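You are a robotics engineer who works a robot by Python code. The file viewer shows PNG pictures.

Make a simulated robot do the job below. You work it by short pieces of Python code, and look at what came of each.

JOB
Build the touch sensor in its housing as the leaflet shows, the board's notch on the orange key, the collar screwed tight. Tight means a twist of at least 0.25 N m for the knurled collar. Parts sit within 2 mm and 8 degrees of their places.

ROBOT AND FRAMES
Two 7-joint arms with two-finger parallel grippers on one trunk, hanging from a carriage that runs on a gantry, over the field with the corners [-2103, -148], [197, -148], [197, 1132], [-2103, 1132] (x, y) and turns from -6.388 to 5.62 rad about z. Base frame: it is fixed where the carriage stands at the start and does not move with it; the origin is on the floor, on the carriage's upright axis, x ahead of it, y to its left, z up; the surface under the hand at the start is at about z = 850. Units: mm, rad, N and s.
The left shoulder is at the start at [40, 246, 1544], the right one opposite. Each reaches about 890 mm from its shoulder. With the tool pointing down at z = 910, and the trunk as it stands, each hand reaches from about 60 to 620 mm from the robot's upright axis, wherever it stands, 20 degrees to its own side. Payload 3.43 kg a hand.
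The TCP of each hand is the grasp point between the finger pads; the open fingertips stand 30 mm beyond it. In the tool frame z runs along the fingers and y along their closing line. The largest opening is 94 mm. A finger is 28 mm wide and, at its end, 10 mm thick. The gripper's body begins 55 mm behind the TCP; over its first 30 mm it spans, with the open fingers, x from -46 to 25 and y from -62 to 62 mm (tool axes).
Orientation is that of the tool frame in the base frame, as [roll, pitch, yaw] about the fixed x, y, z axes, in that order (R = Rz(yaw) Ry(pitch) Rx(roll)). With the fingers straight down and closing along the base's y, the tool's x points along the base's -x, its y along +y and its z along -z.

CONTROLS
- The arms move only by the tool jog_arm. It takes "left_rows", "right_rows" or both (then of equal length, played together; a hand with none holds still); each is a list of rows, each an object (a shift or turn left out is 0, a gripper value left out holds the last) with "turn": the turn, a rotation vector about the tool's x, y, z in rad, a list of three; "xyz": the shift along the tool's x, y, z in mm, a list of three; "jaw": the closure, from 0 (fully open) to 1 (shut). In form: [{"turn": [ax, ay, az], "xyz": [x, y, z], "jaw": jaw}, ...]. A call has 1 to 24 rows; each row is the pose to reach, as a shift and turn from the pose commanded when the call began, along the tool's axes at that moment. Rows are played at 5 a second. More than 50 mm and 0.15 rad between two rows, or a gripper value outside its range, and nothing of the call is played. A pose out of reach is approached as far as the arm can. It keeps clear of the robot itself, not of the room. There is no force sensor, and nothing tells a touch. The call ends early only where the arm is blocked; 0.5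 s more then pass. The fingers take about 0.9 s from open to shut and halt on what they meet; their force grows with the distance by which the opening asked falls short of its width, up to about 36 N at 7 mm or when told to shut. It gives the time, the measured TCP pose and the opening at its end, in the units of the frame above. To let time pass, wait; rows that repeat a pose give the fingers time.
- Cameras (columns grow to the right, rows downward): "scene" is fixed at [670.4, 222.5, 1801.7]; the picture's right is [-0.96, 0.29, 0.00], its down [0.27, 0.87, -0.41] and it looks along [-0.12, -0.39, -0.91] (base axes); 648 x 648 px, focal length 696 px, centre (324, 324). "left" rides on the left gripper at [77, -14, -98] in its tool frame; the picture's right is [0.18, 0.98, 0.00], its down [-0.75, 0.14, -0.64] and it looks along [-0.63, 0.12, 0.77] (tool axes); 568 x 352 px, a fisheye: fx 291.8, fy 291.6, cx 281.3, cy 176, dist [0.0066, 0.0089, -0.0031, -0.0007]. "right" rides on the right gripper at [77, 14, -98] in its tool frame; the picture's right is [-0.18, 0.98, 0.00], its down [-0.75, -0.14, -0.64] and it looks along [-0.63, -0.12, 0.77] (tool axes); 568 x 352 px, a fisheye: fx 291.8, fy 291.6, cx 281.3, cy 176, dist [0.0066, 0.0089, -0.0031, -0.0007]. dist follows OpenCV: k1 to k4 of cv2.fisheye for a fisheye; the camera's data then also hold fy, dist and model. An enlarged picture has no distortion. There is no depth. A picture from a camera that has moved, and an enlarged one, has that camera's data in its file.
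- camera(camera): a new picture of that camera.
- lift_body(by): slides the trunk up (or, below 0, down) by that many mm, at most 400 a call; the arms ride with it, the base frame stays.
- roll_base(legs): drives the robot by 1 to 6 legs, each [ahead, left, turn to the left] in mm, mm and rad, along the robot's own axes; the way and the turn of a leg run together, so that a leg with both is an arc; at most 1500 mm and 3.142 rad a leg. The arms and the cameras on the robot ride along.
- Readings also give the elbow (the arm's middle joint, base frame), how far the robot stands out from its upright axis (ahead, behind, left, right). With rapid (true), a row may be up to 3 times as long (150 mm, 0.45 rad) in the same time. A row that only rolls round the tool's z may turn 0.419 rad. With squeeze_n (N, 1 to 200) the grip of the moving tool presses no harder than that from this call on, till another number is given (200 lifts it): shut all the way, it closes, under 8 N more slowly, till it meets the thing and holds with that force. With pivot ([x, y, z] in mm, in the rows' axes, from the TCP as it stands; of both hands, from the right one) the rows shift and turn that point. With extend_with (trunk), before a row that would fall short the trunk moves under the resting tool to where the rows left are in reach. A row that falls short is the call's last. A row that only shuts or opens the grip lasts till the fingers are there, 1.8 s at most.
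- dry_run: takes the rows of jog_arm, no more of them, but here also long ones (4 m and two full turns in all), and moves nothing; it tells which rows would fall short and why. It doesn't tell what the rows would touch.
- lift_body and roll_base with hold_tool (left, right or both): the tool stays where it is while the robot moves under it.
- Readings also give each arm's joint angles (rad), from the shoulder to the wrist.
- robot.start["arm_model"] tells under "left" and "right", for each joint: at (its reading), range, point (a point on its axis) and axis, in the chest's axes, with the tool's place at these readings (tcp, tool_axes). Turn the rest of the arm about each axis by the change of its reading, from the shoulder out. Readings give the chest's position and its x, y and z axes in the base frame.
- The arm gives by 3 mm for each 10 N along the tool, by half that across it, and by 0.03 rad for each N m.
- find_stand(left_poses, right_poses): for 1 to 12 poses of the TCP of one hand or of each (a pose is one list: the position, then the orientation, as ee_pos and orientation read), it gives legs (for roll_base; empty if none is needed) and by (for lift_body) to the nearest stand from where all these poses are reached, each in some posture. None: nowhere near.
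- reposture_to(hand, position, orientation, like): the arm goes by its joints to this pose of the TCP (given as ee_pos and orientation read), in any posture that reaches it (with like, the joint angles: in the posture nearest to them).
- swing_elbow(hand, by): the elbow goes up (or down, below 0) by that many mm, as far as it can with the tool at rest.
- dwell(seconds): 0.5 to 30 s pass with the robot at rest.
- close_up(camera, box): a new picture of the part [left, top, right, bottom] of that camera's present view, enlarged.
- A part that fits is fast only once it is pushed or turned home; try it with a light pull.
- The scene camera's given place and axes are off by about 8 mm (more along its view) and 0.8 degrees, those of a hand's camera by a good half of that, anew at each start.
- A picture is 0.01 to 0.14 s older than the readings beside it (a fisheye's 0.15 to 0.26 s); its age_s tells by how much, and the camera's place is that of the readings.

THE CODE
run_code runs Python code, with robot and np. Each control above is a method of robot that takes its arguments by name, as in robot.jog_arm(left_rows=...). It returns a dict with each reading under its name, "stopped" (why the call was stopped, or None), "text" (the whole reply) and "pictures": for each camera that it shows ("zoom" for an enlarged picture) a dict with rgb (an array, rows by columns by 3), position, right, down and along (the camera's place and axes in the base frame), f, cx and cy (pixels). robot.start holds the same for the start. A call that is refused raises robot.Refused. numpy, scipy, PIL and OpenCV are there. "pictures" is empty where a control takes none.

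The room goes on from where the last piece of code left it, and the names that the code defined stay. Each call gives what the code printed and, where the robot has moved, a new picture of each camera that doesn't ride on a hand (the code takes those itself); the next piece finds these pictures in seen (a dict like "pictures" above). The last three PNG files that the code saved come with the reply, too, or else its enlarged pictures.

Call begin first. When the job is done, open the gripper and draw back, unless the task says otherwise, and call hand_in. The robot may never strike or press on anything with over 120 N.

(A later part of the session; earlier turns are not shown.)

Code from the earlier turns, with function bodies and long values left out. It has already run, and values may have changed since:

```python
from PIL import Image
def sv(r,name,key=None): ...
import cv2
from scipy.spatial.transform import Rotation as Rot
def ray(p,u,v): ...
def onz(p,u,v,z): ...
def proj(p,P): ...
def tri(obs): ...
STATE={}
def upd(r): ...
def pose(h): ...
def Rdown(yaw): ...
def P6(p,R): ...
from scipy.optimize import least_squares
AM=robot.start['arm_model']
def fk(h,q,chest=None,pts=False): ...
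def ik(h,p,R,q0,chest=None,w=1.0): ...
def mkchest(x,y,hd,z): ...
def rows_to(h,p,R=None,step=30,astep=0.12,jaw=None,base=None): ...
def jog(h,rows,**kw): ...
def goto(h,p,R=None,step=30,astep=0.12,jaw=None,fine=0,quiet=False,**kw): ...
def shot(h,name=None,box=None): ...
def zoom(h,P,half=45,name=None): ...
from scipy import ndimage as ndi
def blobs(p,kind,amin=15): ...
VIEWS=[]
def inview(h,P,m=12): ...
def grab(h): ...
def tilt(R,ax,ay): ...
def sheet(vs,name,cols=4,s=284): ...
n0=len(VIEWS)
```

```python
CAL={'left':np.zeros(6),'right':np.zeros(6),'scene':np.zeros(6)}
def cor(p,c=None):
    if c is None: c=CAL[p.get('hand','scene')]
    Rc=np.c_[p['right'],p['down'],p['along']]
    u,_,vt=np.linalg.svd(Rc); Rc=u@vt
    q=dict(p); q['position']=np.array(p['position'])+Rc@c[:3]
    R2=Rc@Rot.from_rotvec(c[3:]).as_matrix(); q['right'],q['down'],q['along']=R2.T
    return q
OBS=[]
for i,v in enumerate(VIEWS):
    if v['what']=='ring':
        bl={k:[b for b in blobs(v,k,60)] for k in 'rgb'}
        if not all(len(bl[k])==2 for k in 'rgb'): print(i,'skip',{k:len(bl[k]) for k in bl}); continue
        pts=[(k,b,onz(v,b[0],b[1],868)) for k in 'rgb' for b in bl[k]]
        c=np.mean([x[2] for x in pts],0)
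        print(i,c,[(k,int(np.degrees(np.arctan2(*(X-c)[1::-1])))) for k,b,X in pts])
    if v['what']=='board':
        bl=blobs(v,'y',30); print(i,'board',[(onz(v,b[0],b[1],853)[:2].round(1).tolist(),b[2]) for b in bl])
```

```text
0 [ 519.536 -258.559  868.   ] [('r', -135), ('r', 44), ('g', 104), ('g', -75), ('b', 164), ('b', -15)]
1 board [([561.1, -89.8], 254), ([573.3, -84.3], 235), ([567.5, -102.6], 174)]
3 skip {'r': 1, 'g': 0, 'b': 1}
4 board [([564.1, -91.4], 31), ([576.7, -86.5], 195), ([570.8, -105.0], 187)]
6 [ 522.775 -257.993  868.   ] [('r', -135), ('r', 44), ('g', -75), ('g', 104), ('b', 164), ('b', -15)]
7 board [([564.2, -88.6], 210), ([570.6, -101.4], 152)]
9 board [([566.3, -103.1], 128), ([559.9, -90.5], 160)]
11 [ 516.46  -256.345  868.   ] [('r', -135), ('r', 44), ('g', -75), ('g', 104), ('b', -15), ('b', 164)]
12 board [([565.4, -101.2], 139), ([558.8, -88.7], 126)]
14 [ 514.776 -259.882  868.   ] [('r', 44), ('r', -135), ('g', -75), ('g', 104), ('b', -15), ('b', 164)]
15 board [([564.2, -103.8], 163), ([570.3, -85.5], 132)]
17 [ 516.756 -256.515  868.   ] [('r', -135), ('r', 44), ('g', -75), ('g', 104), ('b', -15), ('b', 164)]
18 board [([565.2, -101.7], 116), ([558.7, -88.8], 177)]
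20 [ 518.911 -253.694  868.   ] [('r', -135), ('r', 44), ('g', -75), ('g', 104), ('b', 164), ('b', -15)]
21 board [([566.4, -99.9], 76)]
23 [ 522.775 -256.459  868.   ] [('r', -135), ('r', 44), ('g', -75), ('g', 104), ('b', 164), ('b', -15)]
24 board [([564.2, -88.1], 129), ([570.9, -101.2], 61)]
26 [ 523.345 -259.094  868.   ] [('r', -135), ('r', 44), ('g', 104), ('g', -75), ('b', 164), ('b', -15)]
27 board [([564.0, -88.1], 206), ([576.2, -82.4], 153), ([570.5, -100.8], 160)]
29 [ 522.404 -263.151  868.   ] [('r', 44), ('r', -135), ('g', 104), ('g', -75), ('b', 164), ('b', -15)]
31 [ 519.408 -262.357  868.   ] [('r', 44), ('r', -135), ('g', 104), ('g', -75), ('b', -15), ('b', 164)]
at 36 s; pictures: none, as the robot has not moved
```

```python
PT0={**{('led',i):np.array([519+14*np.cos(np.radians(-135+60*i)),-258+14*np.sin(np.radians(-135+60*i)),868]) for i in range(6)},
     ('pad',0):np.array([561.5,-89.3,853]),('pad',1):np.array([573.5,-84.5,853]),('pad',2):np.array([567.5,-102,853])}
def mkobs(views):
    O=[]
    for i,v in enumerate(views):
        if v['what']=='ring':
            bl={k:[b for b in blobs(v,k,60)] for k in 'rgb'}
            if not all(len(bl[k])==2 for k in 'rgb'): continue
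            pts=[(k,b,onz(v,b[0],b[1],868)) for k in 'rgb' for b in bl[k]]
            c=np.mean([x[2] for x in pts],0)
            for k,b,X in pts:
                a=np.degrees(np.arctan2(*(X-c)[1::-1])); O.append((v,('led',int(round((a+135)/60))%6),b[0],b[1]))
        if v['what']=='board':
            for b in blobs(v,'y',100):
                X=onz(v,b[0],b[1],853); j=np.argmin([np.linalg.norm(X-PT0[('pad',j)]) for j in range(3)])
                O.append((v,('pad',int(j)),b[0],b[1]))
    return O
OBS=mkobs(VIEWS); KEYS=list(PT0)
def res(x):
    out=[]
    for v,k,u,w in OBS:
        j=KEYS.index(k); P=x[6+3*j:9+3*j]; q=cor(v,x[:6])
        out+=list((proj(q,P)[0]-[u,w])/v['f']*np.linalg.norm(P-q['position']))
    return np.array(out)
s=least_squares(res,np.r_[np.zeros(6),np.concatenate([PT0[k] for k in KEYS])],loss='soft_l1',f_scale=0.3)
print(s.x[:3],np.degrees(s.x[3:6])); print(s.x[6:].reshape(-1,3)); rr=res(s.x); print(rr.std(),np.abs(rr).max())
cov=np.linalg.inv(s.jac.T@s.jac)*rr.var(); print(np.sqrt(np.diag(cov))[:12])
for v in VIEWS:
    e=[rr[2*i:2*i+2] for i,o in enumerate(OBS) if o[0] is v]
    if e: print(v['what'],np.mean(e,0),np.std(e,0))
CAL['left']=s.x[:6].copy(); PTS=dict(zip(KEYS,s.x[6:].reshape(-1,3)))
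```

```text
[-0.157 -6.62   6.006] [-0.835 -0.36  -0.007]
[[ 510.214 -264.748  870.669]
 [ 524.078 -268.581  870.742]
 [ 534.386 -258.537  870.639]
 [ 530.806 -244.609  870.526]
 [ 516.903 -240.743  870.467]
 [ 506.627 -250.834  870.515]
 [ 561.718  -92.9    853.696]
 [ 572.851  -87.694  854.352]
 [ 567.338 -105.501  854.506]]
0.6725475277915245 1.8345624573110375
[1.341 0.903 1.322 0.004 0.006 0.003 0.439 0.937 0.97  0.454 0.933 1.006]
ring [-0.001  0.618] [0.095 0.12 ]
board [-0.581  0.848] [0.182 0.233]
board [ 0.615 -0.745] [0.033 0.113]
ring [-0.671 -1.196] [0.127 0.06 ]
board [ 0.313 -1.067] [0.008 0.05 ]
board [0.751 1.776] [0.237 0.059]
ring [ 0.871 -0.168] [0.199 0.053]
board [ 0.221 -1.133] [0.335 0.213]
ring [-0.459  0.879] [0.098 0.153]
board [ 0.008 -0.114] [0.122 0.097]
ring [-0.034  0.283] [0.167 0.13 ]
board [-0.838  0.106] [0.298 0.224]
ring [-0.909  0.187] [0.069 0.08 ]
ring [0.118 0.029] [0.079 0.08 ]
board [ 0.379 -0.858] [0. 0.]
ring [-0.042 -0.324] [0.089 0.109]
board [0.02  0.162] [0.171 0.092]
ring [ 0.236 -1.57 ] [0.025 0.068]
ring [0.776 0.015] [0.021 0.091]
at 36 s; pictures: none, as the robot has not moved
```

```python
def res2(x):
    out=[]
    for v,k,u,w in OBS:
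        j=KEYS.index(k); P=x[8+3*j:11+3*j]; q=cor(v,x[:6]); q['f']=v['f']*(1+x[6]); q['fy']=v['f']*(1+x[6]+x[7])
        out+=list((proj(q,P)[0]-[u,w])/v['f']*np.linalg.norm(P-q['position']))
    return np.array(out)
s2=least_squares(res2,np.r_[s.x[:6],0,0,s.x[6:]],loss='soft_l1',f_scale=0.3)
print(s2.x[:3],np.degrees(s2.x[3:6]),s2.x[6:8]); print(s2.x[8:].reshape(-1,3)); rr=res2(s2.x); print(rr.std(),np.abs(rr).max())
# consistency of camera data with tcp readings
for v in VIEWS[::3]:
    p_,R_=v['tcp']; Rc=np.c_[v['right'],v['down'],v['along']]
    print(R_.T@(v['position']-p_), (R_.T@Rc)[:,2], v['f'],v['cx'],v['cy'],v['age_s'])
print(repr(VIEWS[0]['right'][0]),repr(VIEWS[0]['position'][0]),STATE['left_orientation'])
```

```text
[-0.438 -9.427  2.024] [-1.305 -0.305 -0.01 ] [0.014 0.009]
[[ 509.945 -265.569  869.315]
 [ 523.941 -269.39   869.504]
 [ 534.297 -259.297  869.395]
 [ 530.621 -245.293  869.175]
 [ 516.596 -241.399  869.082]
 [ 506.262 -251.568  869.111]
 [ 561.69   -92.623  852.357]
 [ 572.976  -87.34   853.401]
 [ 567.407 -105.311  853.482]]
0.6140336800760424 1.817518500394329
[ 77.087 -14.185 -98.96 ] [-0.631  0.117  0.767] 1082.0 998.0 756.8 0.237
[ 76.869 -14.705 -97.783] [-0.631  0.116  0.767] 1219.0 1018.2 502.7 0.223
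[ 75.589 -14.471 -97.077] [-0.631  0.118  0.766] 1092.2 914.7 962.1 0.222
[ 77.338 -15.806 -97.846] [-0.629  0.117  0.768] 1651.1 -3.9 366.8 0.205
[ 76.252 -15.346 -97.912] [-0.631  0.117  0.766] 1670.6 419.3 372.2 0.222
[ 77.446 -15.091 -98.254] [-0.631  0.116  0.767] 1636.2 575.1 472.8 0.221
[ 76.435 -14.527 -96.995] [-0.633  0.117  0.765] 1679.4 393.7 87.6 0.224
[ 75.949 -12.352 -97.812] [-0.632  0.116  0.766] 1537.3 -205.6 134.4 0.21
[ 76.134 -14.611 -97.579] [-0.632  0.12   0.766] 1646.8 81.4 454.5 0.223
[ 77.583 -13.317 -98.431] [-0.632  0.119  0.766] 1166.4 -349.3 910.7 0.209
[ 76.622 -12.575 -98.056] [-0.632  0.119  0.766] 851.0 -161.8 504.5 0.226
np.float64(0.506) np.float64(519.5) [-3.138, 0.002, 1.041]
at 36 s; pictures: none, as the robot has not moved
```

```python
def ortho(M):
    u,_,vt=np.linalg.svd(M); return u@vt
rel=[(v['tcp'][1].T@(v['position']-v['tcp'][0]),v['tcp'][1].T@ortho(np.c_[v['right'],v['down'],v['along']])) for v in VIEWS]
NOM={'left':(np.mean([a for a,b in rel],0),ortho(np.mean([b for a,b in rel],0)))}; print(NOM, np.std([a for a,b in rel],0), np.std([Rot.from_matrix(NOM['left'][1].T@b).as_rotvec() for a,b in rel],0))
def blend(v,wp,wr):
    t,Rn=NOM[v['hand']]; p_,R_=v['tcp']; q=dict(v)
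    Rc=ortho(np.c_[v['right'],v['down'],v['along']])
    R2=ortho((1-wr)*Rc+wr*R_@Rn); q['right'],q['down'],q['along']=R2.T
    q['position']=(1-wp)*v['position']+wp*(p_+R2@Rn.T@t); return q
for wp,wr in [(0,0),(1,0),(0,1),(1,1),(.5,.5),(.5,0),(.5,1)]:
    OB=[(blend(v,wp,wr),k,u,w) for v,k,u,w in OBS]
    def res3(x):
        out=[]
        for v,k,u,w in OB:
            j=KEYS.index(k); P=x[6+3*j:9+3*j]; q=cor(v,x[:6])
            out+=list((proj(q,P)[0]-[u,w])/v['f']*np.linalg.norm(P-q['position']))
        return np.array(out)
    s3=least_squares(res3,s.x); print(wp,wr,s3.fun.std(),s3.x[:3],np.degrees(s3.x[3:6]),s3.x[6:24].reshape(-1,3).mean(0),s3.x[24:].reshape(-1,3).mean(0))
```

```text
{'left': (array([ 76.715, -14.305, -97.837]), array([[ 0.184, -0.753, -0.631],
       [ 0.983,  0.141,  0.117],
       [ 0.001, -0.642,  0.767]]))} [0.675 0.975 0.56 ] [0.001 0.001 0.001]
0 0 0.6627498964606797 [-0.851 -6.937  5.984] [-0.857 -0.204  0.014] [ 520.623 -254.856  870.219] [567.2   -95.346 853.833]
1 0 0.5118008182000785 [ 2.369 -4.944  3.769] [-0.566 -0.882 -0.268] [ 519.577 -255.972  871.385] [566.596 -95.282 855.115]
0 1 0.6468102907516691 [ 0.104 -6.615  6.154] [-0.716 -0.467  0.068] [ 520.206 -255.089  869.854] [567.422 -95.48  853.412]
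1 1 0.494705616854529 [ 2.855 -4.662  3.841] [-0.477 -1.02  -0.235] [ 519.353 -256.077  871.288] [566.721 -95.368 855.003]
0.5 0.5 0.5092611729311823 [ 1.12  -5.776  4.935] [-0.651 -0.645 -0.104] [ 519.938 -255.494  870.69 ] [566.986 -95.371 854.344]
0.5 0 0.5241469479066678 [ 0.762 -5.923  4.877] [-0.708 -0.546 -0.125] [ 520.098 -255.407  870.808] [566.9   -95.317 854.48 ]
0.5 1 0.5084359233232022 [ 1.482 -5.626  4.999] [-0.594 -0.746 -0.082] [ 519.777 -255.577  870.576] [567.073 -95.427 854.213]
at 36 s; pictures: none, as the robot has not moved
```

```python
def fuse(v):
    q=blend(v,0.6,0.5) if v.get('hand') in NOM else v
    return q
CAL['left']=np.r_[1.5,-5.5,4.7,np.radians([-0.62,-0.72,-0.13])]
def C(v): return cor(fuse(v))
_shot=shot
def shot(h,name=None,box=None):
    p=_shot(h,name,box)
    if h!='scene': p['q']=list(STATE[h+'_joint angles']); p['chest']=(np.array(STATE['chest position']),np.array(STATE['chest axes']).T); p['w']=STATE[h+'_width']
    return p
def zoom(h,P,half=45,name=None):
    p=shot(h); u,v=proj(C(p),P)[0]
    H,W=p['rgb'].shape[:2]
    u=np.clip(u,half,W-half); v=np.clip(v,half,H-half)
    return shot(h,name,[round(u-half),round(v-half),round(u+half),round(v+half)])
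goto('left',[612,-150,955],Rdown(-1.57)); upd(robot.dwell(seconds=0.5))
shot('left','a.png'); H1=zoom('left',[612,-150,900],50,'b.png')
goto('left',[612,-185,960],Rdown(-1.57)); upd(robot.dwell(seconds=0.5))
H2=zoom('left',[612,-150,900],50,'c.png')
```

```text
left at [ 613.  -149.9  954.6] err [ 1.   0.1 -0.4] rot err [ 0.004  0.001 -0.003] w 94.0 q [0.166, -0.079, -0.082, 1.445, -0.906, -1.655, 0.14]
left at [ 611.1 -186.1  961.4] err [-0.9 -1.1  1.4] rot err [ 0.005 -0.001  0.004] w 94.0 q [0.251, -0.091, -0.152, 1.349, -0.852, -1.639, 0.169]
at 39 s; pictures: scene, a.png, b.png, c.png
```

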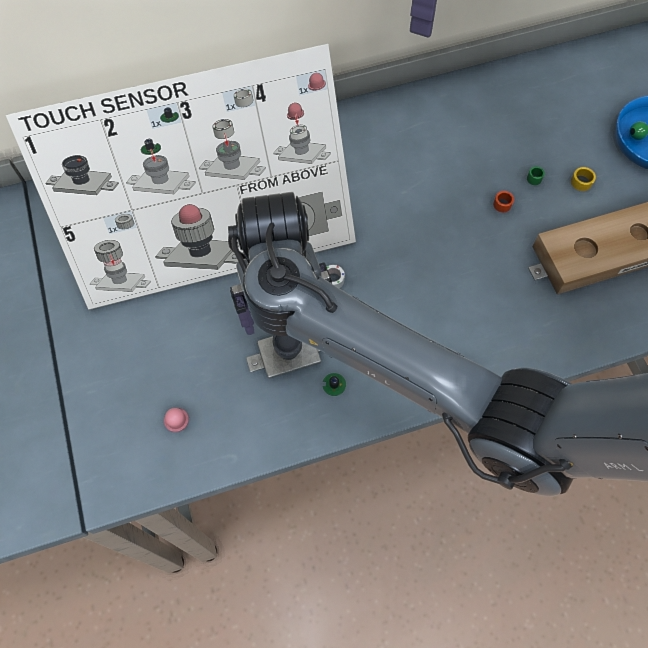

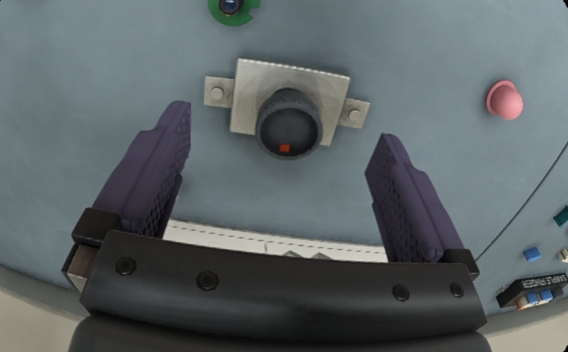

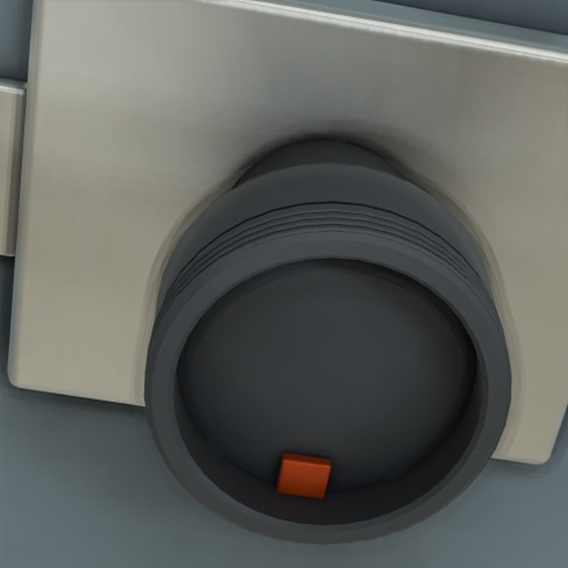

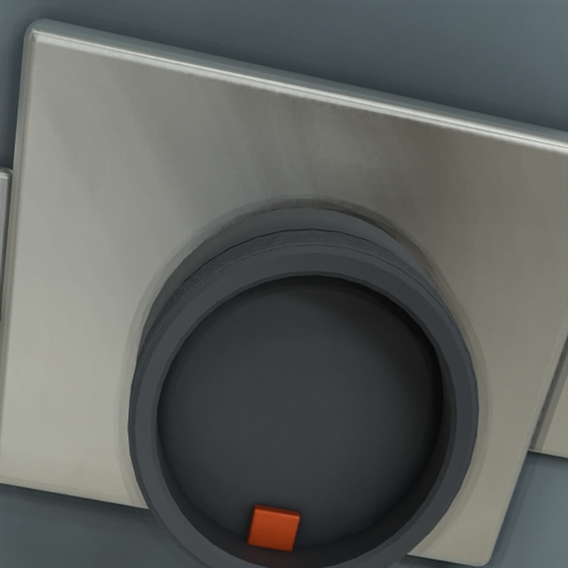

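```python
from PIL import ImageDraw
def rect(v,c,z,half=30,s=8,gain=1.0,grid=True,gamma=1.0,raw=False):
    q=v if raw else C(v); n=int(2*half*s); g=(np.arange(n)+.5)/s-half
    X,Y=np.meshgrid(c[0]+g,c[1]-g); P=np.c_[X.ravel(),Y.ravel(),np.full(n*n,z)]
    uv=proj(q,P).astype(np.float32)
    im=cv2.remap(v['rgb'],uv[:,0].reshape(n,n),uv[:,1].reshape(n,n),cv2.INTER_CUBIC)
    im=np.clip(255*(im/255.)**gamma*gain,0,255).astype(np.uint8)
    if grid:
        for k in range(-int(half//10)*10,int(half)+1,10):
            t=int((k+half)*s)
            if 0<=t<n:
                col=(255,255,0) if k==0 else (0,200,200); im[t,::4]=col; im[::4,t]=col
    return im
hv=[v for v in VIEWS if v['what']=='house']+[H1,H2]
print(len(hv))
sheet([rect(v,[614,-151],906,30,5,1.8) for v in hv],'a.png',5,300)
```

```text
14
at 39 s; pictures: a.png
```

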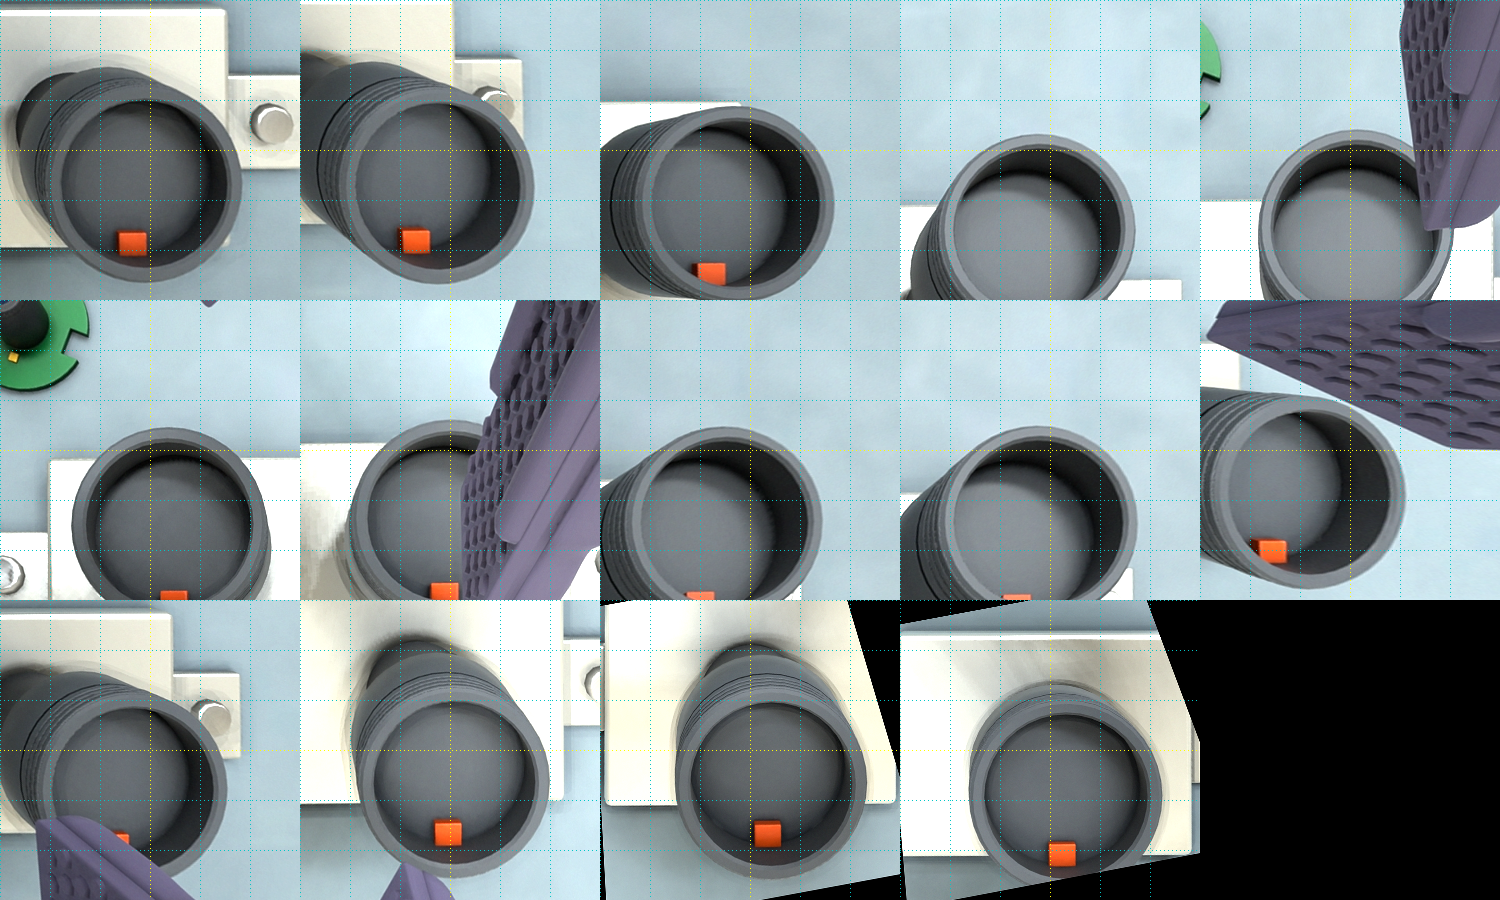

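```python
def sample(v,q,P,ch=None):
    uv=proj(q,P); a=v['rgb'].astype(float)
    return np.stack([ndi.map_coordinates(a[...,k],[uv[:,1],uv[:,0]],order=1,cval=np.nan) for k in range(3)],-1)
def edges(v,c,z,r,w=1.5,sign=0,ang=None,q=None,feat=None,n=72,thr=0):
    q=q or C(v); ang=np.linspace(0,2*np.pi,n,endpoint=False) if ang is None else ang
    rs=np.arange(r-w,r+w+1e-6,0.05); out=[]
    for a in ang:
        P=np.c_[c[0]+rs*np.cos(a),c[1]+rs*np.sin(a),np.full(len(rs),z)]
        I=sample(v,q,P)
        if np.isnan(I).any(): continue
        f=feat(I) if feat else np.log(I.mean(1)+5)
        g=ndi.gaussian_filter1d(f,2.5,order=1,mode='nearest'); g=np.abs(g) if sign==0 else sign*g
        i=np.argmax(g)
        if 2<i<len(rs)-3 and g[i]>thr: out.append(np.r_[P[i],g[i]])
    return np.array(out).reshape(-1,4)
def circ(E,r=None,c0=None):
    c0=E[:,:2].mean(0) if c0 is None else np.array(c0[:2],float)
    if r is None:
        f=lambda x:np.hypot(E[:,0]-x[0],E[:,1]-x[1])-x[2]; x0=np.r_[c0,np.linalg.norm(E[:,:2]-c0,axis=1).mean()]
    else:
        f=lambda x:np.hypot(E[:,0]-x[0],E[:,1]-x[1])-r; x0=c0
    s=least_squares(f,x0,loss='soft_l1',f_scale=0.2); s=least_squares(f,s.x,loss='cauchy',f_scale=0.1)
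    return s.x,np.median(np.abs(s.fun)),int((np.abs(s.fun)<0.25).sum())
sheet([rect(v,[616,-161],896,30,5,1.8) for v in hv],'a.png',5,300)
obs=[]
for v in hv:
    c=np.array([616,-161.])
    for w in (2.5,1.2):
        E=edges(v,c,896,17.3,w,+1); x,e,n=circ(E,c0=c); c=x[:2]
    print(x,round(e,3),n,C(v)['position'])
```

```text
[ 617.447 -161.509   17.411] 0.065 69 [ 519.39   -83.018 1109.417]
[ 615.193 -161.343   17.186] 0.446 19 [ 476.605  -78.265 1061.324]
[ 615.217 -162.128   17.221] 0.29 28 [ 463.138 -170.763 1061.324]
[ 616.984 -161.703   17.647] 0.098 59 [ 521.602 -259.537 1069.019]
[ 616.514 -161.172   17.777] 0.083 58 [ 594.041 -266.688 1081.926]
[ 615.718 -162.826   17.503] 0.054 54 [ 651.057 -219.049 1071.525]
[ 616.094 -162.168   17.138] 0.231 34 [ 571.255 -213.535 1086.991]
[ 618.412 -161.3     17.589] 0.104 59 [ 458.506 -236.149 1063.648]
[ 615.581 -161.924   17.555] 0.435 24 [ 475.461 -249.255 1065.523]
[ 614.425 -161.626   17.051] 0.32 24 [ 426.496 -119.567 1028.503]
[ 615.719 -159.24    17.51 ] 0.413 23 [ 511.194  -92.401 1049.902]
[ 617.188 -163.668   17.271] 0.072 71 [ 580.196  -66.545 1054.882]
[ 617.145 -159.868   18.127] 0.27 31 [ 600.753  -72.177 1045.543]
[ 615.842 -161.279   18.018] 0.332 23 [ 597.76  -107.667 1052.243]
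at 39 s; pictures: a.png
```

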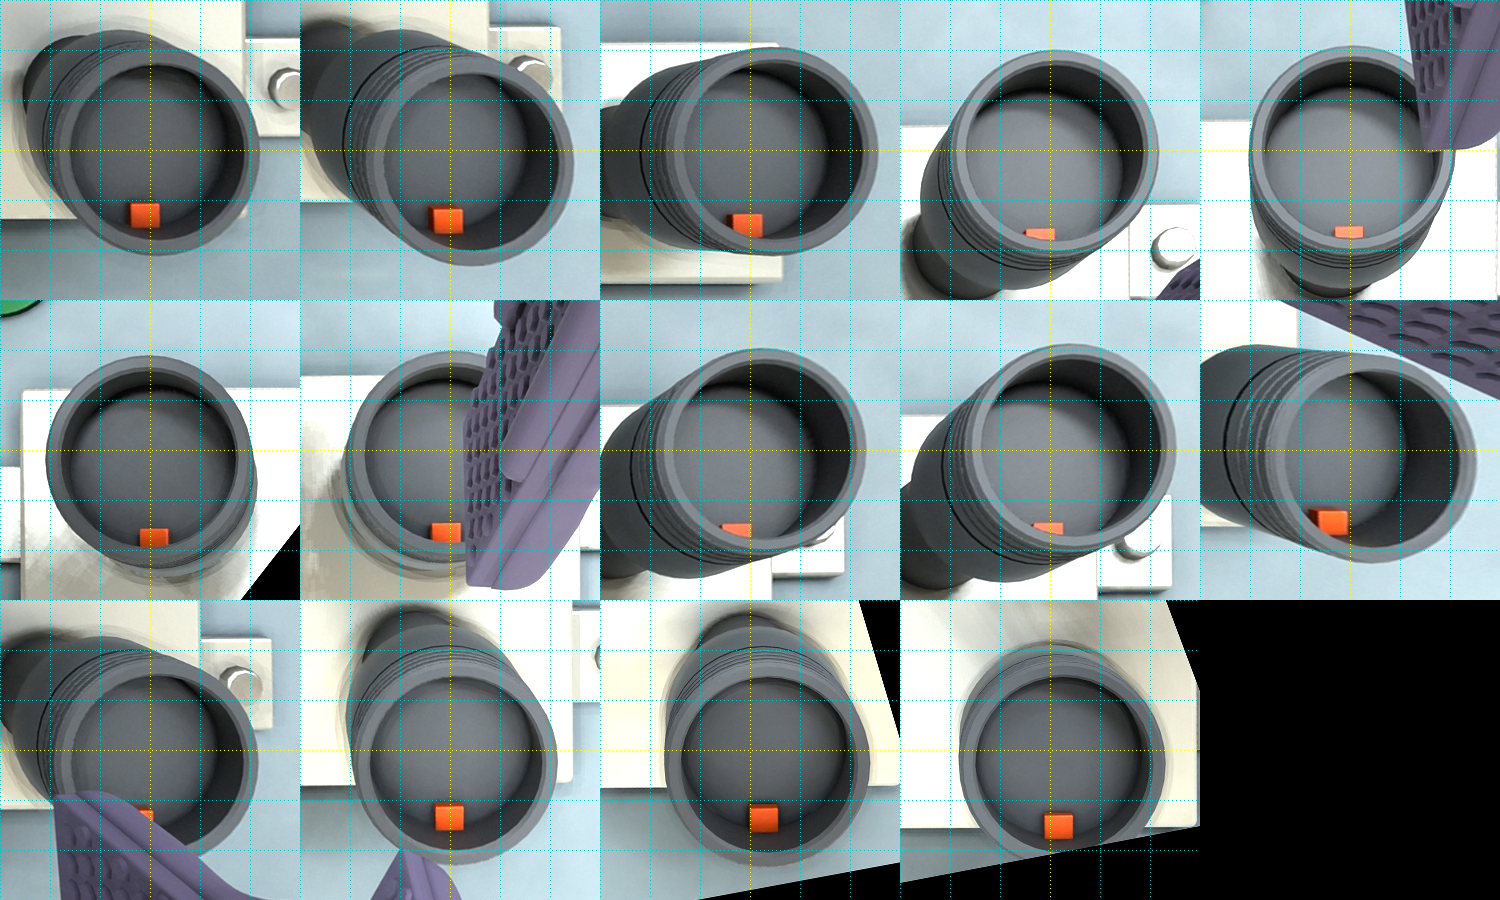

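```python
def hough(v,c,z,r,span=5,sign=1,dr=0.6,feat=None,q=None,s=8,ang=None,clip=None):
    q=q or C(v); half=r+span+dr+2; n=int(2*half*s); g=(np.arange(n)+.5)/s-half
    X,Y=np.meshgrid(c[0]+g,c[1]+g); I=sample(v,q,np.c_[X.ravel(),Y.ravel(),np.full(n*n,z)])
    f=(feat(I) if feat else np.log(I.mean(1)+5)).reshape(n,n); bad=np.isnan(f); f[bad]=np.nanmean(f)
    gx=ndi.gaussian_filter(f,1.5,order=(0,1)); gy=ndi.gaussian_filter(f,1.5,order=(1,0))
    bad=ndi.binary_dilation(bad,iterations=6); gx[bad]=0; gy[bad]=0
    ang=np.linspace(0,2*np.pi,90,endpoint=False) if ang is None else ang
    o=np.arange(-span,span+.01,0.125); OX,OY=np.meshgrid(o,o); best=(-1e9,)
    for rr in np.arange(r-dr,r+dr+.01,0.15):
        sc=np.zeros(OX.shape)
        for a in ang:
            ix=np.round((OX+rr*np.cos(a)+half)*s-.5).astype(int); iy=np.round((OY+rr*np.sin(a)+half)*s-.5).astype(int)
            t=gx[iy,ix]*np.cos(a)+gy[iy,ix]*np.sin(a); t=np.abs(t) if sign==0 else sign*t
            sc+=np.sign(t)*np.sqrt(np.abs(t))
        k=np.unravel_index(sc.argmax(),sc.shape)
        if sc[k]>best[0]: best=(sc[k],c[0]+OX[k],c[1]+OY[k],rr)
    return np.array(best[1:])
def findc(v,c,z,r,span=5,sign=1,dr=0.6,feat=None,q=None,ang=None,fixr=False):
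    x=hough(v,c,z,r,span,sign,dr,feat,q,ang=ang)
    E=edges(v,x,z,x[2],0.6,sign,ang=ang,q=q,feat=feat)
    if len(E)<8: return x,9,0
    y,e,n=circ(E,r=r if fixr else None,c0=x)
    if fixr: y=np.r_[y,r]
    return y,e,n
RIM=[]
for v in hv:
    x,e,n=findc(v,[617,-162],898,17.3); print(x,round(e,3),n)
    if n>35: RIM.append((v,('rim',0),*proj(C(v),[x[0],x[1],898])[0]))
print(tri([(C(v),u,w) for v,k,u,w in RIM]))
```

```text
[ 616.513 -160.774   17.252] 0.071 71
[ 618.476 -162.422   17.347] 0.106 72
[ 618.713 -161.43    17.541] 0.087 65
[ 615.925 -162.854   17.421] 0.102 62
[ 616.263 -162.31    17.581] 0.075 60
[ 616.096 -163.465   17.289] 0.044 60
[ 616.054 -162.518   17.365] 0.039 50
[ 616.525 -162.203   17.376] 0.083 63
[ 618.584 -161.644   17.55 ] 0.068 61
[ 617.467 -162.26    17.207] 0.117 64
[ 616.029 -162.634   17.087] 0.069 61
[ 616.722 -162.442   17.053] 0.057 72
[ 619.244 -162.726   17.172] 0.062 69
[ 618.227 -163.188   17.218] 0.043 61
(array([ 617.037, -162.307,  898.232]), [np.float64(1.5607370298434473), np.float64(0.9806768158934575), np.float64(1.335528989840574), np.float64(1.1387970069997697), np.float64(0.7994726297362135), np.float64(1.508977615925635), np.float64(1.0308472902182158), np.float64(0.5531390185932146), np.float64(1.040955130206485), np.float64(0.14379600834673686), np.float64(1.0585441189629592), np.float64(0.36109901467788946), np.float64(2.1629861601759157), np.float64(1.3454257371540328)])
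at 39 s; pictures: none, as the robot has not moved
```

```python
def fuse(v):
    return blend(v,0.75,0.5) if v.get('hand') in NOM else v
def bundle(OBS,P0,hands=('left',),fixed={},prior=True,verbose=True):
    keys=[k for k in P0 if any(o[1]==k for o in OBS) and k not in fixed]
    OB=[(fuse(v),k,u,w) for v,k,u,w in OBS]
    gk=lambda v:(v['hand'],tuple(v['tcp'][0]))
    groups=sorted({gk(v) for v,_,_,_ in OB}); nh=len(hands)
    def f(x):
        cal=dict(CAL); cal.update({h:x[6*i:6*i+6] for i,h in enumerate(hands)})
        P=dict(zip(keys,x[6*nh:6*nh+3*len(keys)].reshape(-1,3))); P.update(fixed)
        G=x[6*nh+3*len(keys):].reshape(-1,6); out=[]; cache={}
        for v,k,u,w in OB:
            ck=(gk(v),)
            if ck not in cache:
                g=G[groups.index(gk(v))]; cache[ck]=cor(v,cal[v['hand']]+g)
            q=dict(cache[ck]); q['f'],q['cx'],q['cy']=v['f'],v['cx'],v['cy']
            out+=list((proj(q,P[k])[0]-[u,w])/v['f']*np.linalg.norm(P[k]-q['position'])/0.12)
        out+=list((G/np.array([.4,.4,.4,.0015,.0015,.0015])).ravel())
        for h in hands: out+=list(cal[h]/np.array([4,4,6,.008,.008,.008]))
        return np.array(out)
    x0=np.r_[np.concatenate([CAL[h] for h in hands]),np.concatenate([P0[k] for k in keys]) if keys else [],np.zeros(6*len(groups))]
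    s=least_squares(f,x0,loss='soft_l1',f_scale=2,x_scale='jac',max_nfev=25)
    cov=np.linalg.inv(s.jac.T@s.jac); sd=np.sqrt(np.diag(cov))
    P=dict(zip(keys,s.x[6*nh:6*nh+3*len(keys)].reshape(-1,3)))
    if verbose:
        for i,h in enumerate(hands): print(h,s.x[6*i:6*i+3],np.degrees(s.x[6*i+3:6*i+6]),'sd',sd[6*i:6*i+3],np.degrees(sd[6*i+3:6*i+6]))
        for j,k in enumerate(keys): print(k,P[k],sd[6*nh+3*j:6*nh+3*j+3])
        print('obs rms',s.fun[:2*len(OB)].std()*.12); print('pose rms',s.x[6*nh+3*len(keys):].reshape(-1,6).std(0)*[1,1,1,1000,1000,1000])
    return {h:s.x[6*i:6*i+6] for i,h in enumerate(hands)},P,s
PTS[('rim',0)]=np.array([617,-162.3,898.2])
import time; t=time.time()
cal,P,s=bundle(OBS+RIM,PTS); print(time.time()-t)
```

```text
left [-2.203 -3.923  2.925] [-0.133  0.021  0.293] sd [0.404 0.523 0.939] [0.06  0.128 0.145]
('led', 0) [ 508.738 -267.406  869.623] [0.429 0.496 0.864]
('led', 1) [ 522.875 -271.328  869.66 ] [0.403 0.499 0.864]
('led', 2) [ 533.364 -261.057  869.64 ] [0.355 0.45  0.863]
('led', 3) [ 529.693 -246.843  869.625] [0.329 0.397 0.861]
('led', 4) [ 515.549 -242.907  869.615] [0.357 0.397 0.86 ]
('led', 5) [ 505.074 -253.184  869.623] [0.409 0.447 0.861]
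('pad', 0) [560.893 -92.735 853.212] [0.318 0.381 0.913]
('pad', 1) [573.041 -87.283 852.971] [0.34  0.397 0.919]
('pad', 2) [ 567.134 -105.285  853.211] [0.285 0.328 0.908]
('rim', 0) [ 617.305 -162.826  897.719] [0.279 0.22  0.821]
obs rms 0.031805323659162464
pose rms [0.262 0.478 0.304 1.089 0.792 0.274]
13.136549711227417
at 39 s; pictures: none, as the robot has not moved
```

```python
CAL.update(cal); PTS.update(P)
gk=lambda v:(v['hand'],tuple(v['tcp'][0]))
GC=dict(zip(sorted({gk(v) for v,_,_,_ in OBS+RIM}),s.x[6+30:].reshape(-1,6)))
def C(v):
    if 'hand' not in v: return cor(v)
    return cor(fuse(v),CAL[v['hand']]+GC.get(gk(v),0))
bv=[v for v in VIEWS if v['what']=='board']
green=lambda I:np.log(I[:,1]+5)-0.5*np.log(I[:,0]+5)-0.5*np.log(I[:,2]+5)
for v in bv: print(findc(v,[570,-96.5],853,17,sign=-1,feat=green,span=3,dr=1))
sheet([rect(v,[570,-96.5],853,30,5,1.8) for v in bv],'a.png',5,300)
sheet([rect(v,[570,-96.5],874,30,5,1.8) for v in bv],'b.png',5,300)
sheet([rect(v,[617.3,-162.8],888,30,5,1.8) for v in hv],'c.png',5,300)
```

```text
(array([569.397, -96.053,  17.016]), np.float64(0.022357801616720963), 70)
(array([569.047, -96.07 ,  17.088]), np.float64(0.07185346201526599), 69)
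(array([568.996, -96.468,  17.222]), np.float64(0.14428784492637448), 65)
(array([569.389, -97.053,  17.32 ]), np.float64(0.13252874500138745), 49)
(array([569.755, -97.071,  17.285]), np.float64(0.13089194628109624), 49)
(array([570.036, -96.794,  17.074]), np.float64(0.11789614690193062), 54)
(array([569.584, -96.547,  17.125]), np.float64(0.05686732839631503), 60)
(array([568.448, -96.654,  17.515]), np.float64(0.12797334262594973), 43)
(array([569.114, -97.04 ,  17.396]), np.float64(0.16319093442127652), 43)
(array([568.298, -96.345,  17.212]), np.float64(0.14202926057728682), 48)
at 39 s; pictures: a.png, b.png, c.png
```

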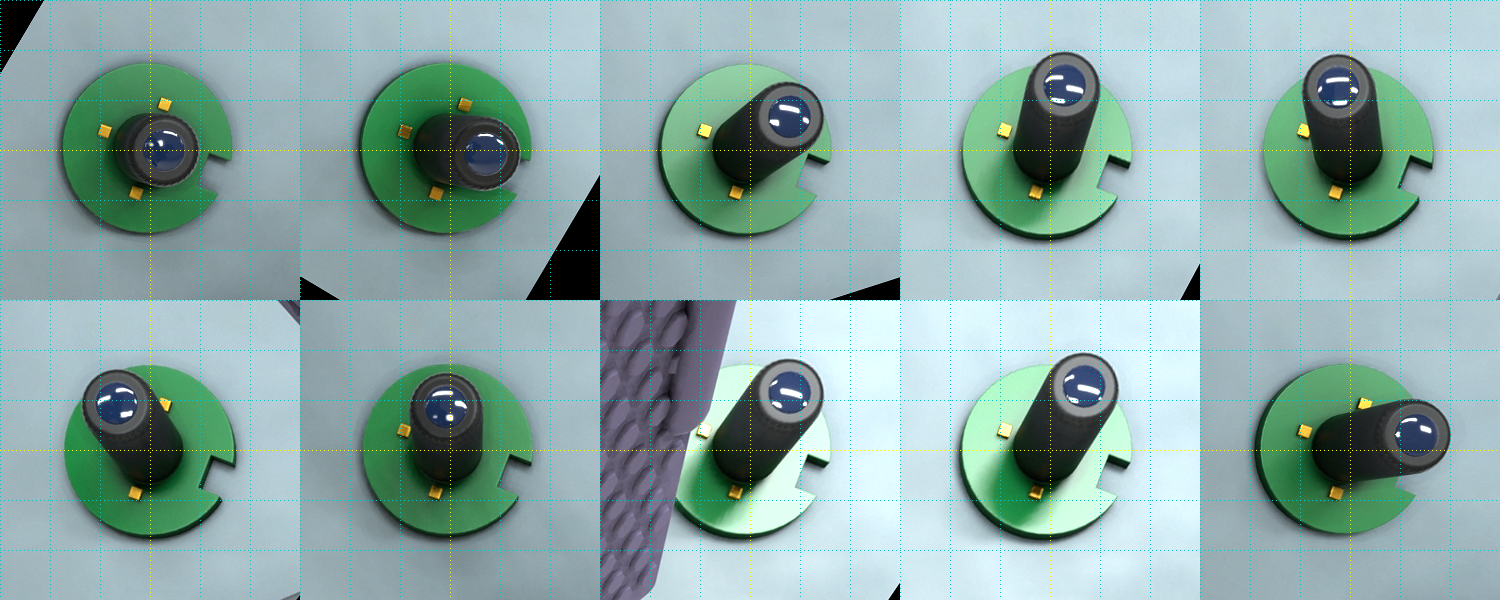

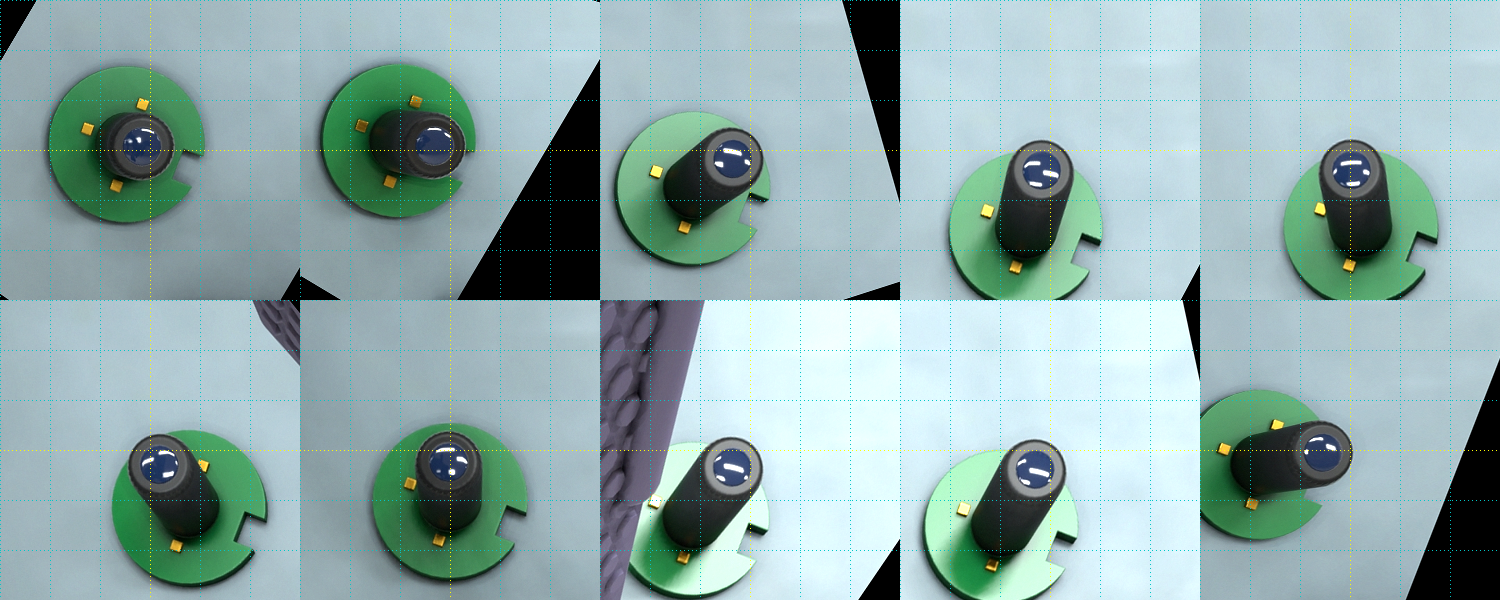

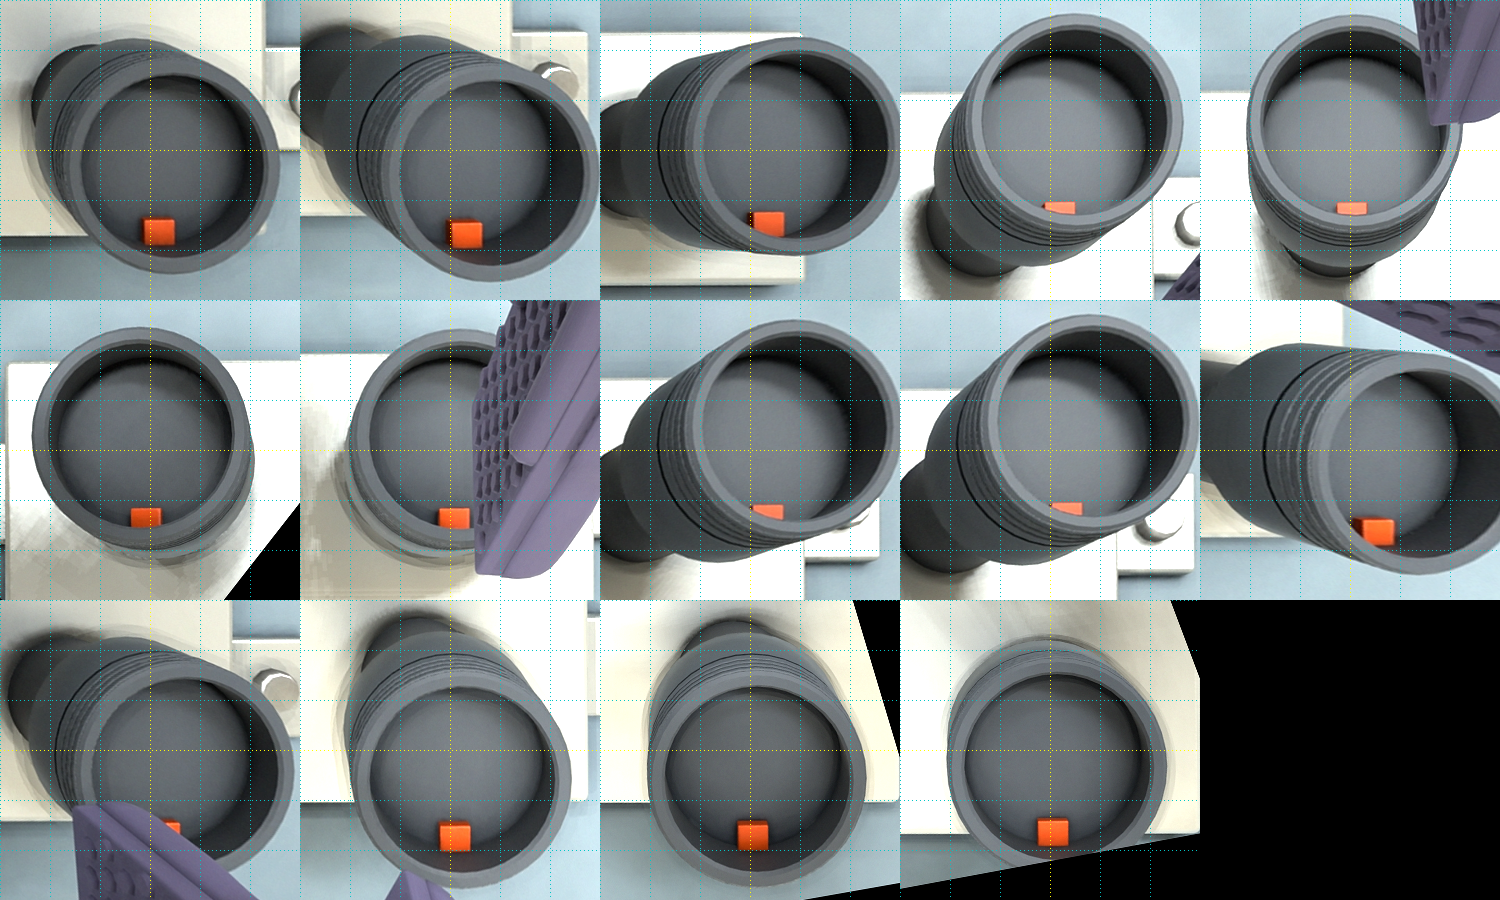

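```python
HC=np.array([617.3,-162.8,897.7])
def Rside(az,t,roll=0):
    z=np.array([np.cos(t),0,-np.sin(t)]);x=np.array([np.sin(t),0,np.cos(t)]);R=np.c_[x,np.cross(z,x),z]
    return Rot.from_euler('z',az).as_matrix()@R@Rot.from_euler('z',roll).as_matrix()
rng=np.random.default_rng(0); rg=np.array(AM['right']['range'])
print(STATE['right_joint angles'],fk('right',STATE['right_joint angles'],pts=True)[2])
for name,pp,RR in [('top',[405,-165,950],Rside(0,0.22)),('side+',[400,-150,950],Rside(-0.1,0.35,np.pi/2)),('side-',[400,-175,950],Rside(0.1,0.35,-np.pi/2))]:
    print(name)
    for k in range(6):
        q,e=ik('right',np.array(pp),RR,rng.uniform(rg[:,0],rg[:,1])*0.5+0.5*np.array([0,.5,0,1.5,0,0,0]),w=0.2)
        if e<0.5: P_=fk('right',q,pts=True)[2]; print(' ',q,P_[3].round(),P_[4].round())
```

```text
[1.414, 1.04, -1.58, 1.911, -1.461, -0.122, 2.436] [[ 106.551 -105.658 1483.9  ]
 [  58.656 -160.751 1483.9  ]
 [  39.539 -260.23  1475.879]
 [  25.258 -497.917 1452.68 ]
 [ 307.571 -483.054 1417.946]
 [ 306.14  -473.588 1340.363]
 [ 306.064 -473.482 1285.363]]
top
  [ 0.37   0.566 -1.928  1.569  1.011 -0.053 -2.489] [  30. -344. 1199.] [ 143. -168. 1005.]
  [-0.302  0.475 -0.876  1.658  0.236  0.222 -2.982] [ -85. -213. 1180.] [ 149. -162. 1025.]
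  [-0.302  0.475 -0.876  1.658  0.236  0.222 -2.982] [ -85. -213. 1180.] [ 149. -162. 1025.]
  [-0.569  0.016 -0.182  1.638 -0.523  0.166  2.818] [ -59.  -58. 1182.] [ 147. -169. 1020.]
  [-0.193  0.538 -1.059  1.649  0.397  0.196 -2.88 ] [ -73. -246. 1182.] [ 148. -161. 1023.]
  [-0.302  0.475 -0.876  1.658  0.236  0.222 -2.982] [ -85. -213. 1180.] [ 149. -162. 1025.]
side+
  [-0.48   0.327 -0.689  1.746  0.15   0.05  -1.588] [ -98. -143. 1183.] [ 151. -125. 1045.]
  [-0.219  0.515 -1.112  1.727  0.514 -0.015 -1.349] [ -75. -233. 1180.] [ 149. -125. 1041.]
  [-0.243  0.504 -1.076  1.729  0.487 -0.007 -1.367] [ -78. -227. 1179.] [ 149. -125. 1041.]
  [-0.406  0.4   -0.819  1.742  0.273  0.036 -1.508] [ -95. -174. 1181.] [ 150. -125. 1044.]
  [-0.126  0.547 -1.248  1.718  0.614 -0.046 -1.283] [ -62. -256. 1180.] [ 148. -126. 1039.]
  [ 0.036  0.576 -1.48   1.7    0.769 -0.109 -1.181] [ -35. -289. 1183.] [ 147. -128. 1034.]
side-
  [-0.513  0.217 -0.329  1.735 -0.404  0.014  1.43 ] [ -87. -118. 1179.] [ 150. -200. 1043.]
  [-0.516 -0.381  0.325  1.654 -1.066 -0.28   0.995] [  36.   14. 1193.] [ 145. -189. 1024.]
  [-0.528  0.168 -0.274  1.73  -0.464 -0.     1.391] [ -81. -104. 1179.] [ 149. -200. 1042.]
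  [-0.561 -0.04  -0.053  1.707 -0.705 -0.08   1.232] [ -47.  -48. 1181.] [ 147. -198. 1036.]
at 39 s; pictures: none, as the robot has not moved
```

```python
pr_,Rr_=pose('right')
print(robot.dry_run(right_rows=rows_to('right',[280,-340,1130],Rr_))['text'])
goto('right',[280,-340,1130],Rr_)
qa=np.array(STATE['right_joint angles'])
qb,e=ik('right',np.array([350,-190,1060]),Rside(0.0,0.22),np.array([0.37,0.566,-1.928,1.569,1.011,-0.053,-2.489]),w=0.5); print(qb,e)
for t in np.linspace(0,1,9):
    a,B,P_=fk('right',qa+(qb-qa)*t,pts=True); print(a.round(),B[:,2].round(2),P_[3].round(),P_[4].round())
```

```text
every row is in reach
right at [ 278.7 -339.6 1129.5] err [-1.3  0.4 -0.5] rot err [-0.002 -0.002 -0.002] w 93.7 q [1.607, 0.939, -1.958, 2.311, -1.288, -0.223, 2.908]
[ 0.44   0.884 -1.994  2.075  1.026 -0.09  -2.692] 0.00103575709300883
[ 280. -340. 1129.] [-0. -0. -1.] [  61. -501. 1479.] [ 290. -353. 1395.]
[ 305. -269. 1095.] [ 0.11  0.25 -0.96] [  62. -499. 1447.] [ 283. -348. 1349.]
[ 331. -209. 1078.] [ 0.25  0.44 -0.86] [  58. -494. 1414.] [ 270. -339. 1303.]
[ 355. -164. 1073.] [ 0.41  0.56 -0.72] [  51. -486. 1383.] [ 251. -324. 1260.]
[ 376. -138. 1074.] [ 0.57  0.59 -0.57] [  40. -474. 1353.] [ 227. -305. 1220.]
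[ 390. -130. 1076.] [ 0.72  0.54 -0.43] [  26. -460. 1325.] [ 198. -282. 1184.]
[ 393. -140. 1075.] [ 0.85  0.41 -0.32] [  10. -443. 1301.] [ 165. -256. 1154.]
[ 380. -161. 1069.] [ 0.94  0.22 -0.25] [ -10. -424. 1280.] [ 128. -226. 1129.]
[ 350. -190. 1060.] [ 0.98  0.   -0.22] [ -32. -403. 1263.] [  87. -193. 1112.]
at 41 s; pictures: scene
```

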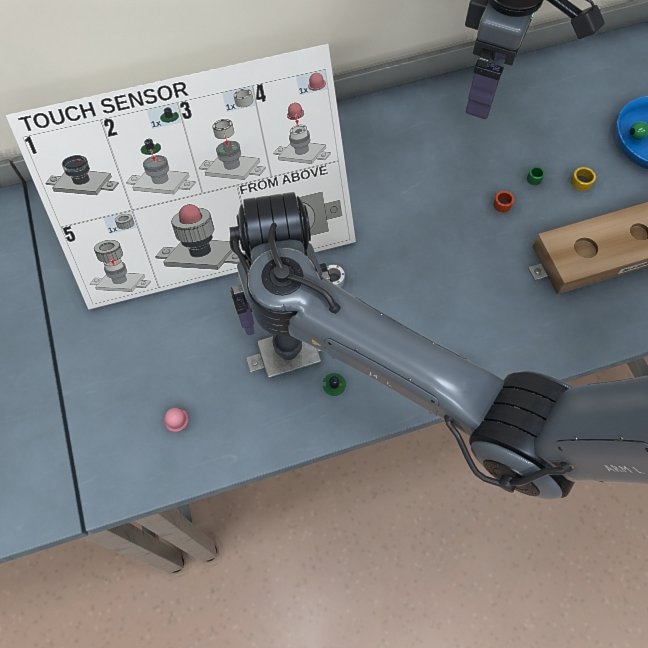

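```python
pp=P6([350,-190,1060],Rside(0,0.22))
r=upd(robot.reposture_to(hand='right',position=pp[:3],orientation=pp[3:],like=[float(x) for x in qb])); print(r['text'])
R1=shot('right','a.png')
```

```text
time_s: 47.8
left_ee_pos: [610.6, -185.7, 960.9]
left_orientation: [3.136, -0.002, 1.577]
left_width: 94.0
left_joint angles: [0.246, -0.086, -0.159, 1.36, -0.848, -1.635, 0.171]
left_elbow: [444.9, 112.9, 1164.2]
right_ee_pos: [349.5, -189.6, 1060.0]
right_orientation: [-3.129, -1.349, -0.014]
right_width: 93.7
right_joint angles: [0.435, 0.885, -1.979, 2.073, 1.016, -0.093, -2.688]
right_elbow: [-33.8, -403.2, 1262.0]
trunk travel left (down, up): [-637.0, 144.0]
robot x, y, heading: [194.2, 48.9, -0.713]
stands out: [530.0, 94.0, 308.0, 566.0]
chest position: [192.0, 51.5, 1482.5]
chest axes: [[0.7547, -0.6561, 0.0], [0.6561, 0.7547, -0.0001], [0.0, 0.0001, 1.0]]
at 48 s; pictures: scene, a.png
```

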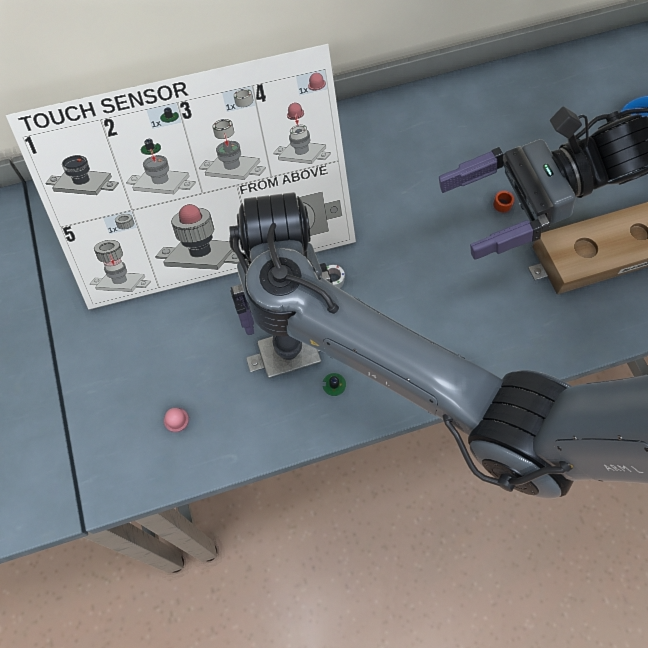

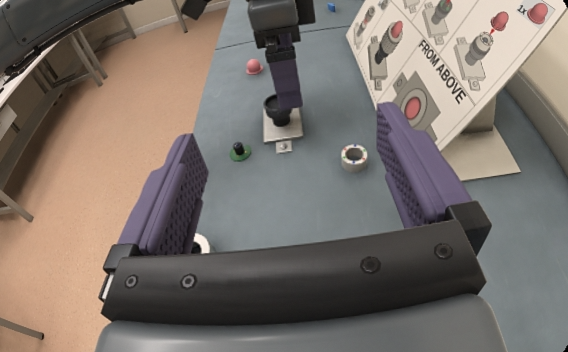

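```python
BC=np.array([569.6,-96.4,852.6])
goto('left',[BC[0],BC[1],975],Rdown(np.radians(-22.5)))
M=np.diag([1,-1,1.]); NOM['right']=(M@NOM['left'][0], M@NOM['left'][1]@np.diag([-1,1,1.]))
RV=[]
def grabR():
    for n,P in (('ring',[519,-257,868]),('board',[569,-96,855]),('house',[617,-163,895])):
        z=zoom('right',P,30); z['what']=n; RV.append(z)
grabR()
for p_,R_ in [([400,-200,1000],Rside(0,0.4)),([400,-130,985],Rside(-0.25,0.3,0.2)),([405,-220,965],Rside(0.15,0.25,-0.1)),([405,-175,955],Rside(0,0.2))]:
    d=robot.dry_run(right_rows=rows_to('right',p_,R_)[:24])['text']
    if 'every row' not in d: print('skip',d); continue
    goto('right',p_,R_); upd(robot.dwell(seconds=0.5)); grabR()
sheet(RV,'a.png',6,240); shot('right','b.png')
for v in RV[::3]:
    p_,R_=v['tcp']; print(R_.T@(v['position']-p_), Rot.from_matrix(NOM['right'][1].T@R_.T@ortho(np.c_[v['right'],v['down'],v['along']])).as_rotvec())
```

```text
left at [569.1 -96.2 973.7] err [-0.5  0.2 -1.3] rot err [-0.004  0.002  0.002] w 94.0 q [-0.101, -0.042, -0.178, 1.803, -0.38, -1.717, 0.874]
right at [ 400.3 -201.3 1000.7] err [ 0.3 -1.3  0.7] rot err [ 0.    -0.005  0.002] w 93.7 q [0.497, 0.773, -1.902, 1.915, 0.82, -0.298, -2.538]
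right at [ 400.8 -127.1  985.8] err [0.8 2.9 0.8] rot err [-0.006  0.007  0.006] w 93.7 q [0.199, 0.468, -1.82, 1.721, 1.203, -0.278, -2.576]
right at [ 408.1 -220.8  964.7] err [ 3.1 -0.8 -0.3] rot err [ 0.006 -0.008 -0.005] w 93.7 q [0.529, 0.73, -1.939, 1.646, 0.803, 0.049, -2.484]
right at [ 402.5 -175.6  956.6] err [-2.5 -0.6  1.6] rot err [-0.001 -0.     0.   ] w 93.7 q [0.365, 0.595, -1.904, 1.585, 1.002, -0.019, -2.489]
[ 77.486  15.848 -98.032] [0.002 0.001 0.   ]
[ 78.912  13.696 -98.859] [ 0.002 -0.    -0.001]
[ 78.043  14.094 -98.041] [0.    0.001 0.003]
[ 78.507  16.473 -97.75 ] [-0.    -0.001 -0.   ]
[ 79.559  14.886 -96.147] [-0.001  0.002  0.004]
at 58 s; pictures: scene, a.png, b.png
```

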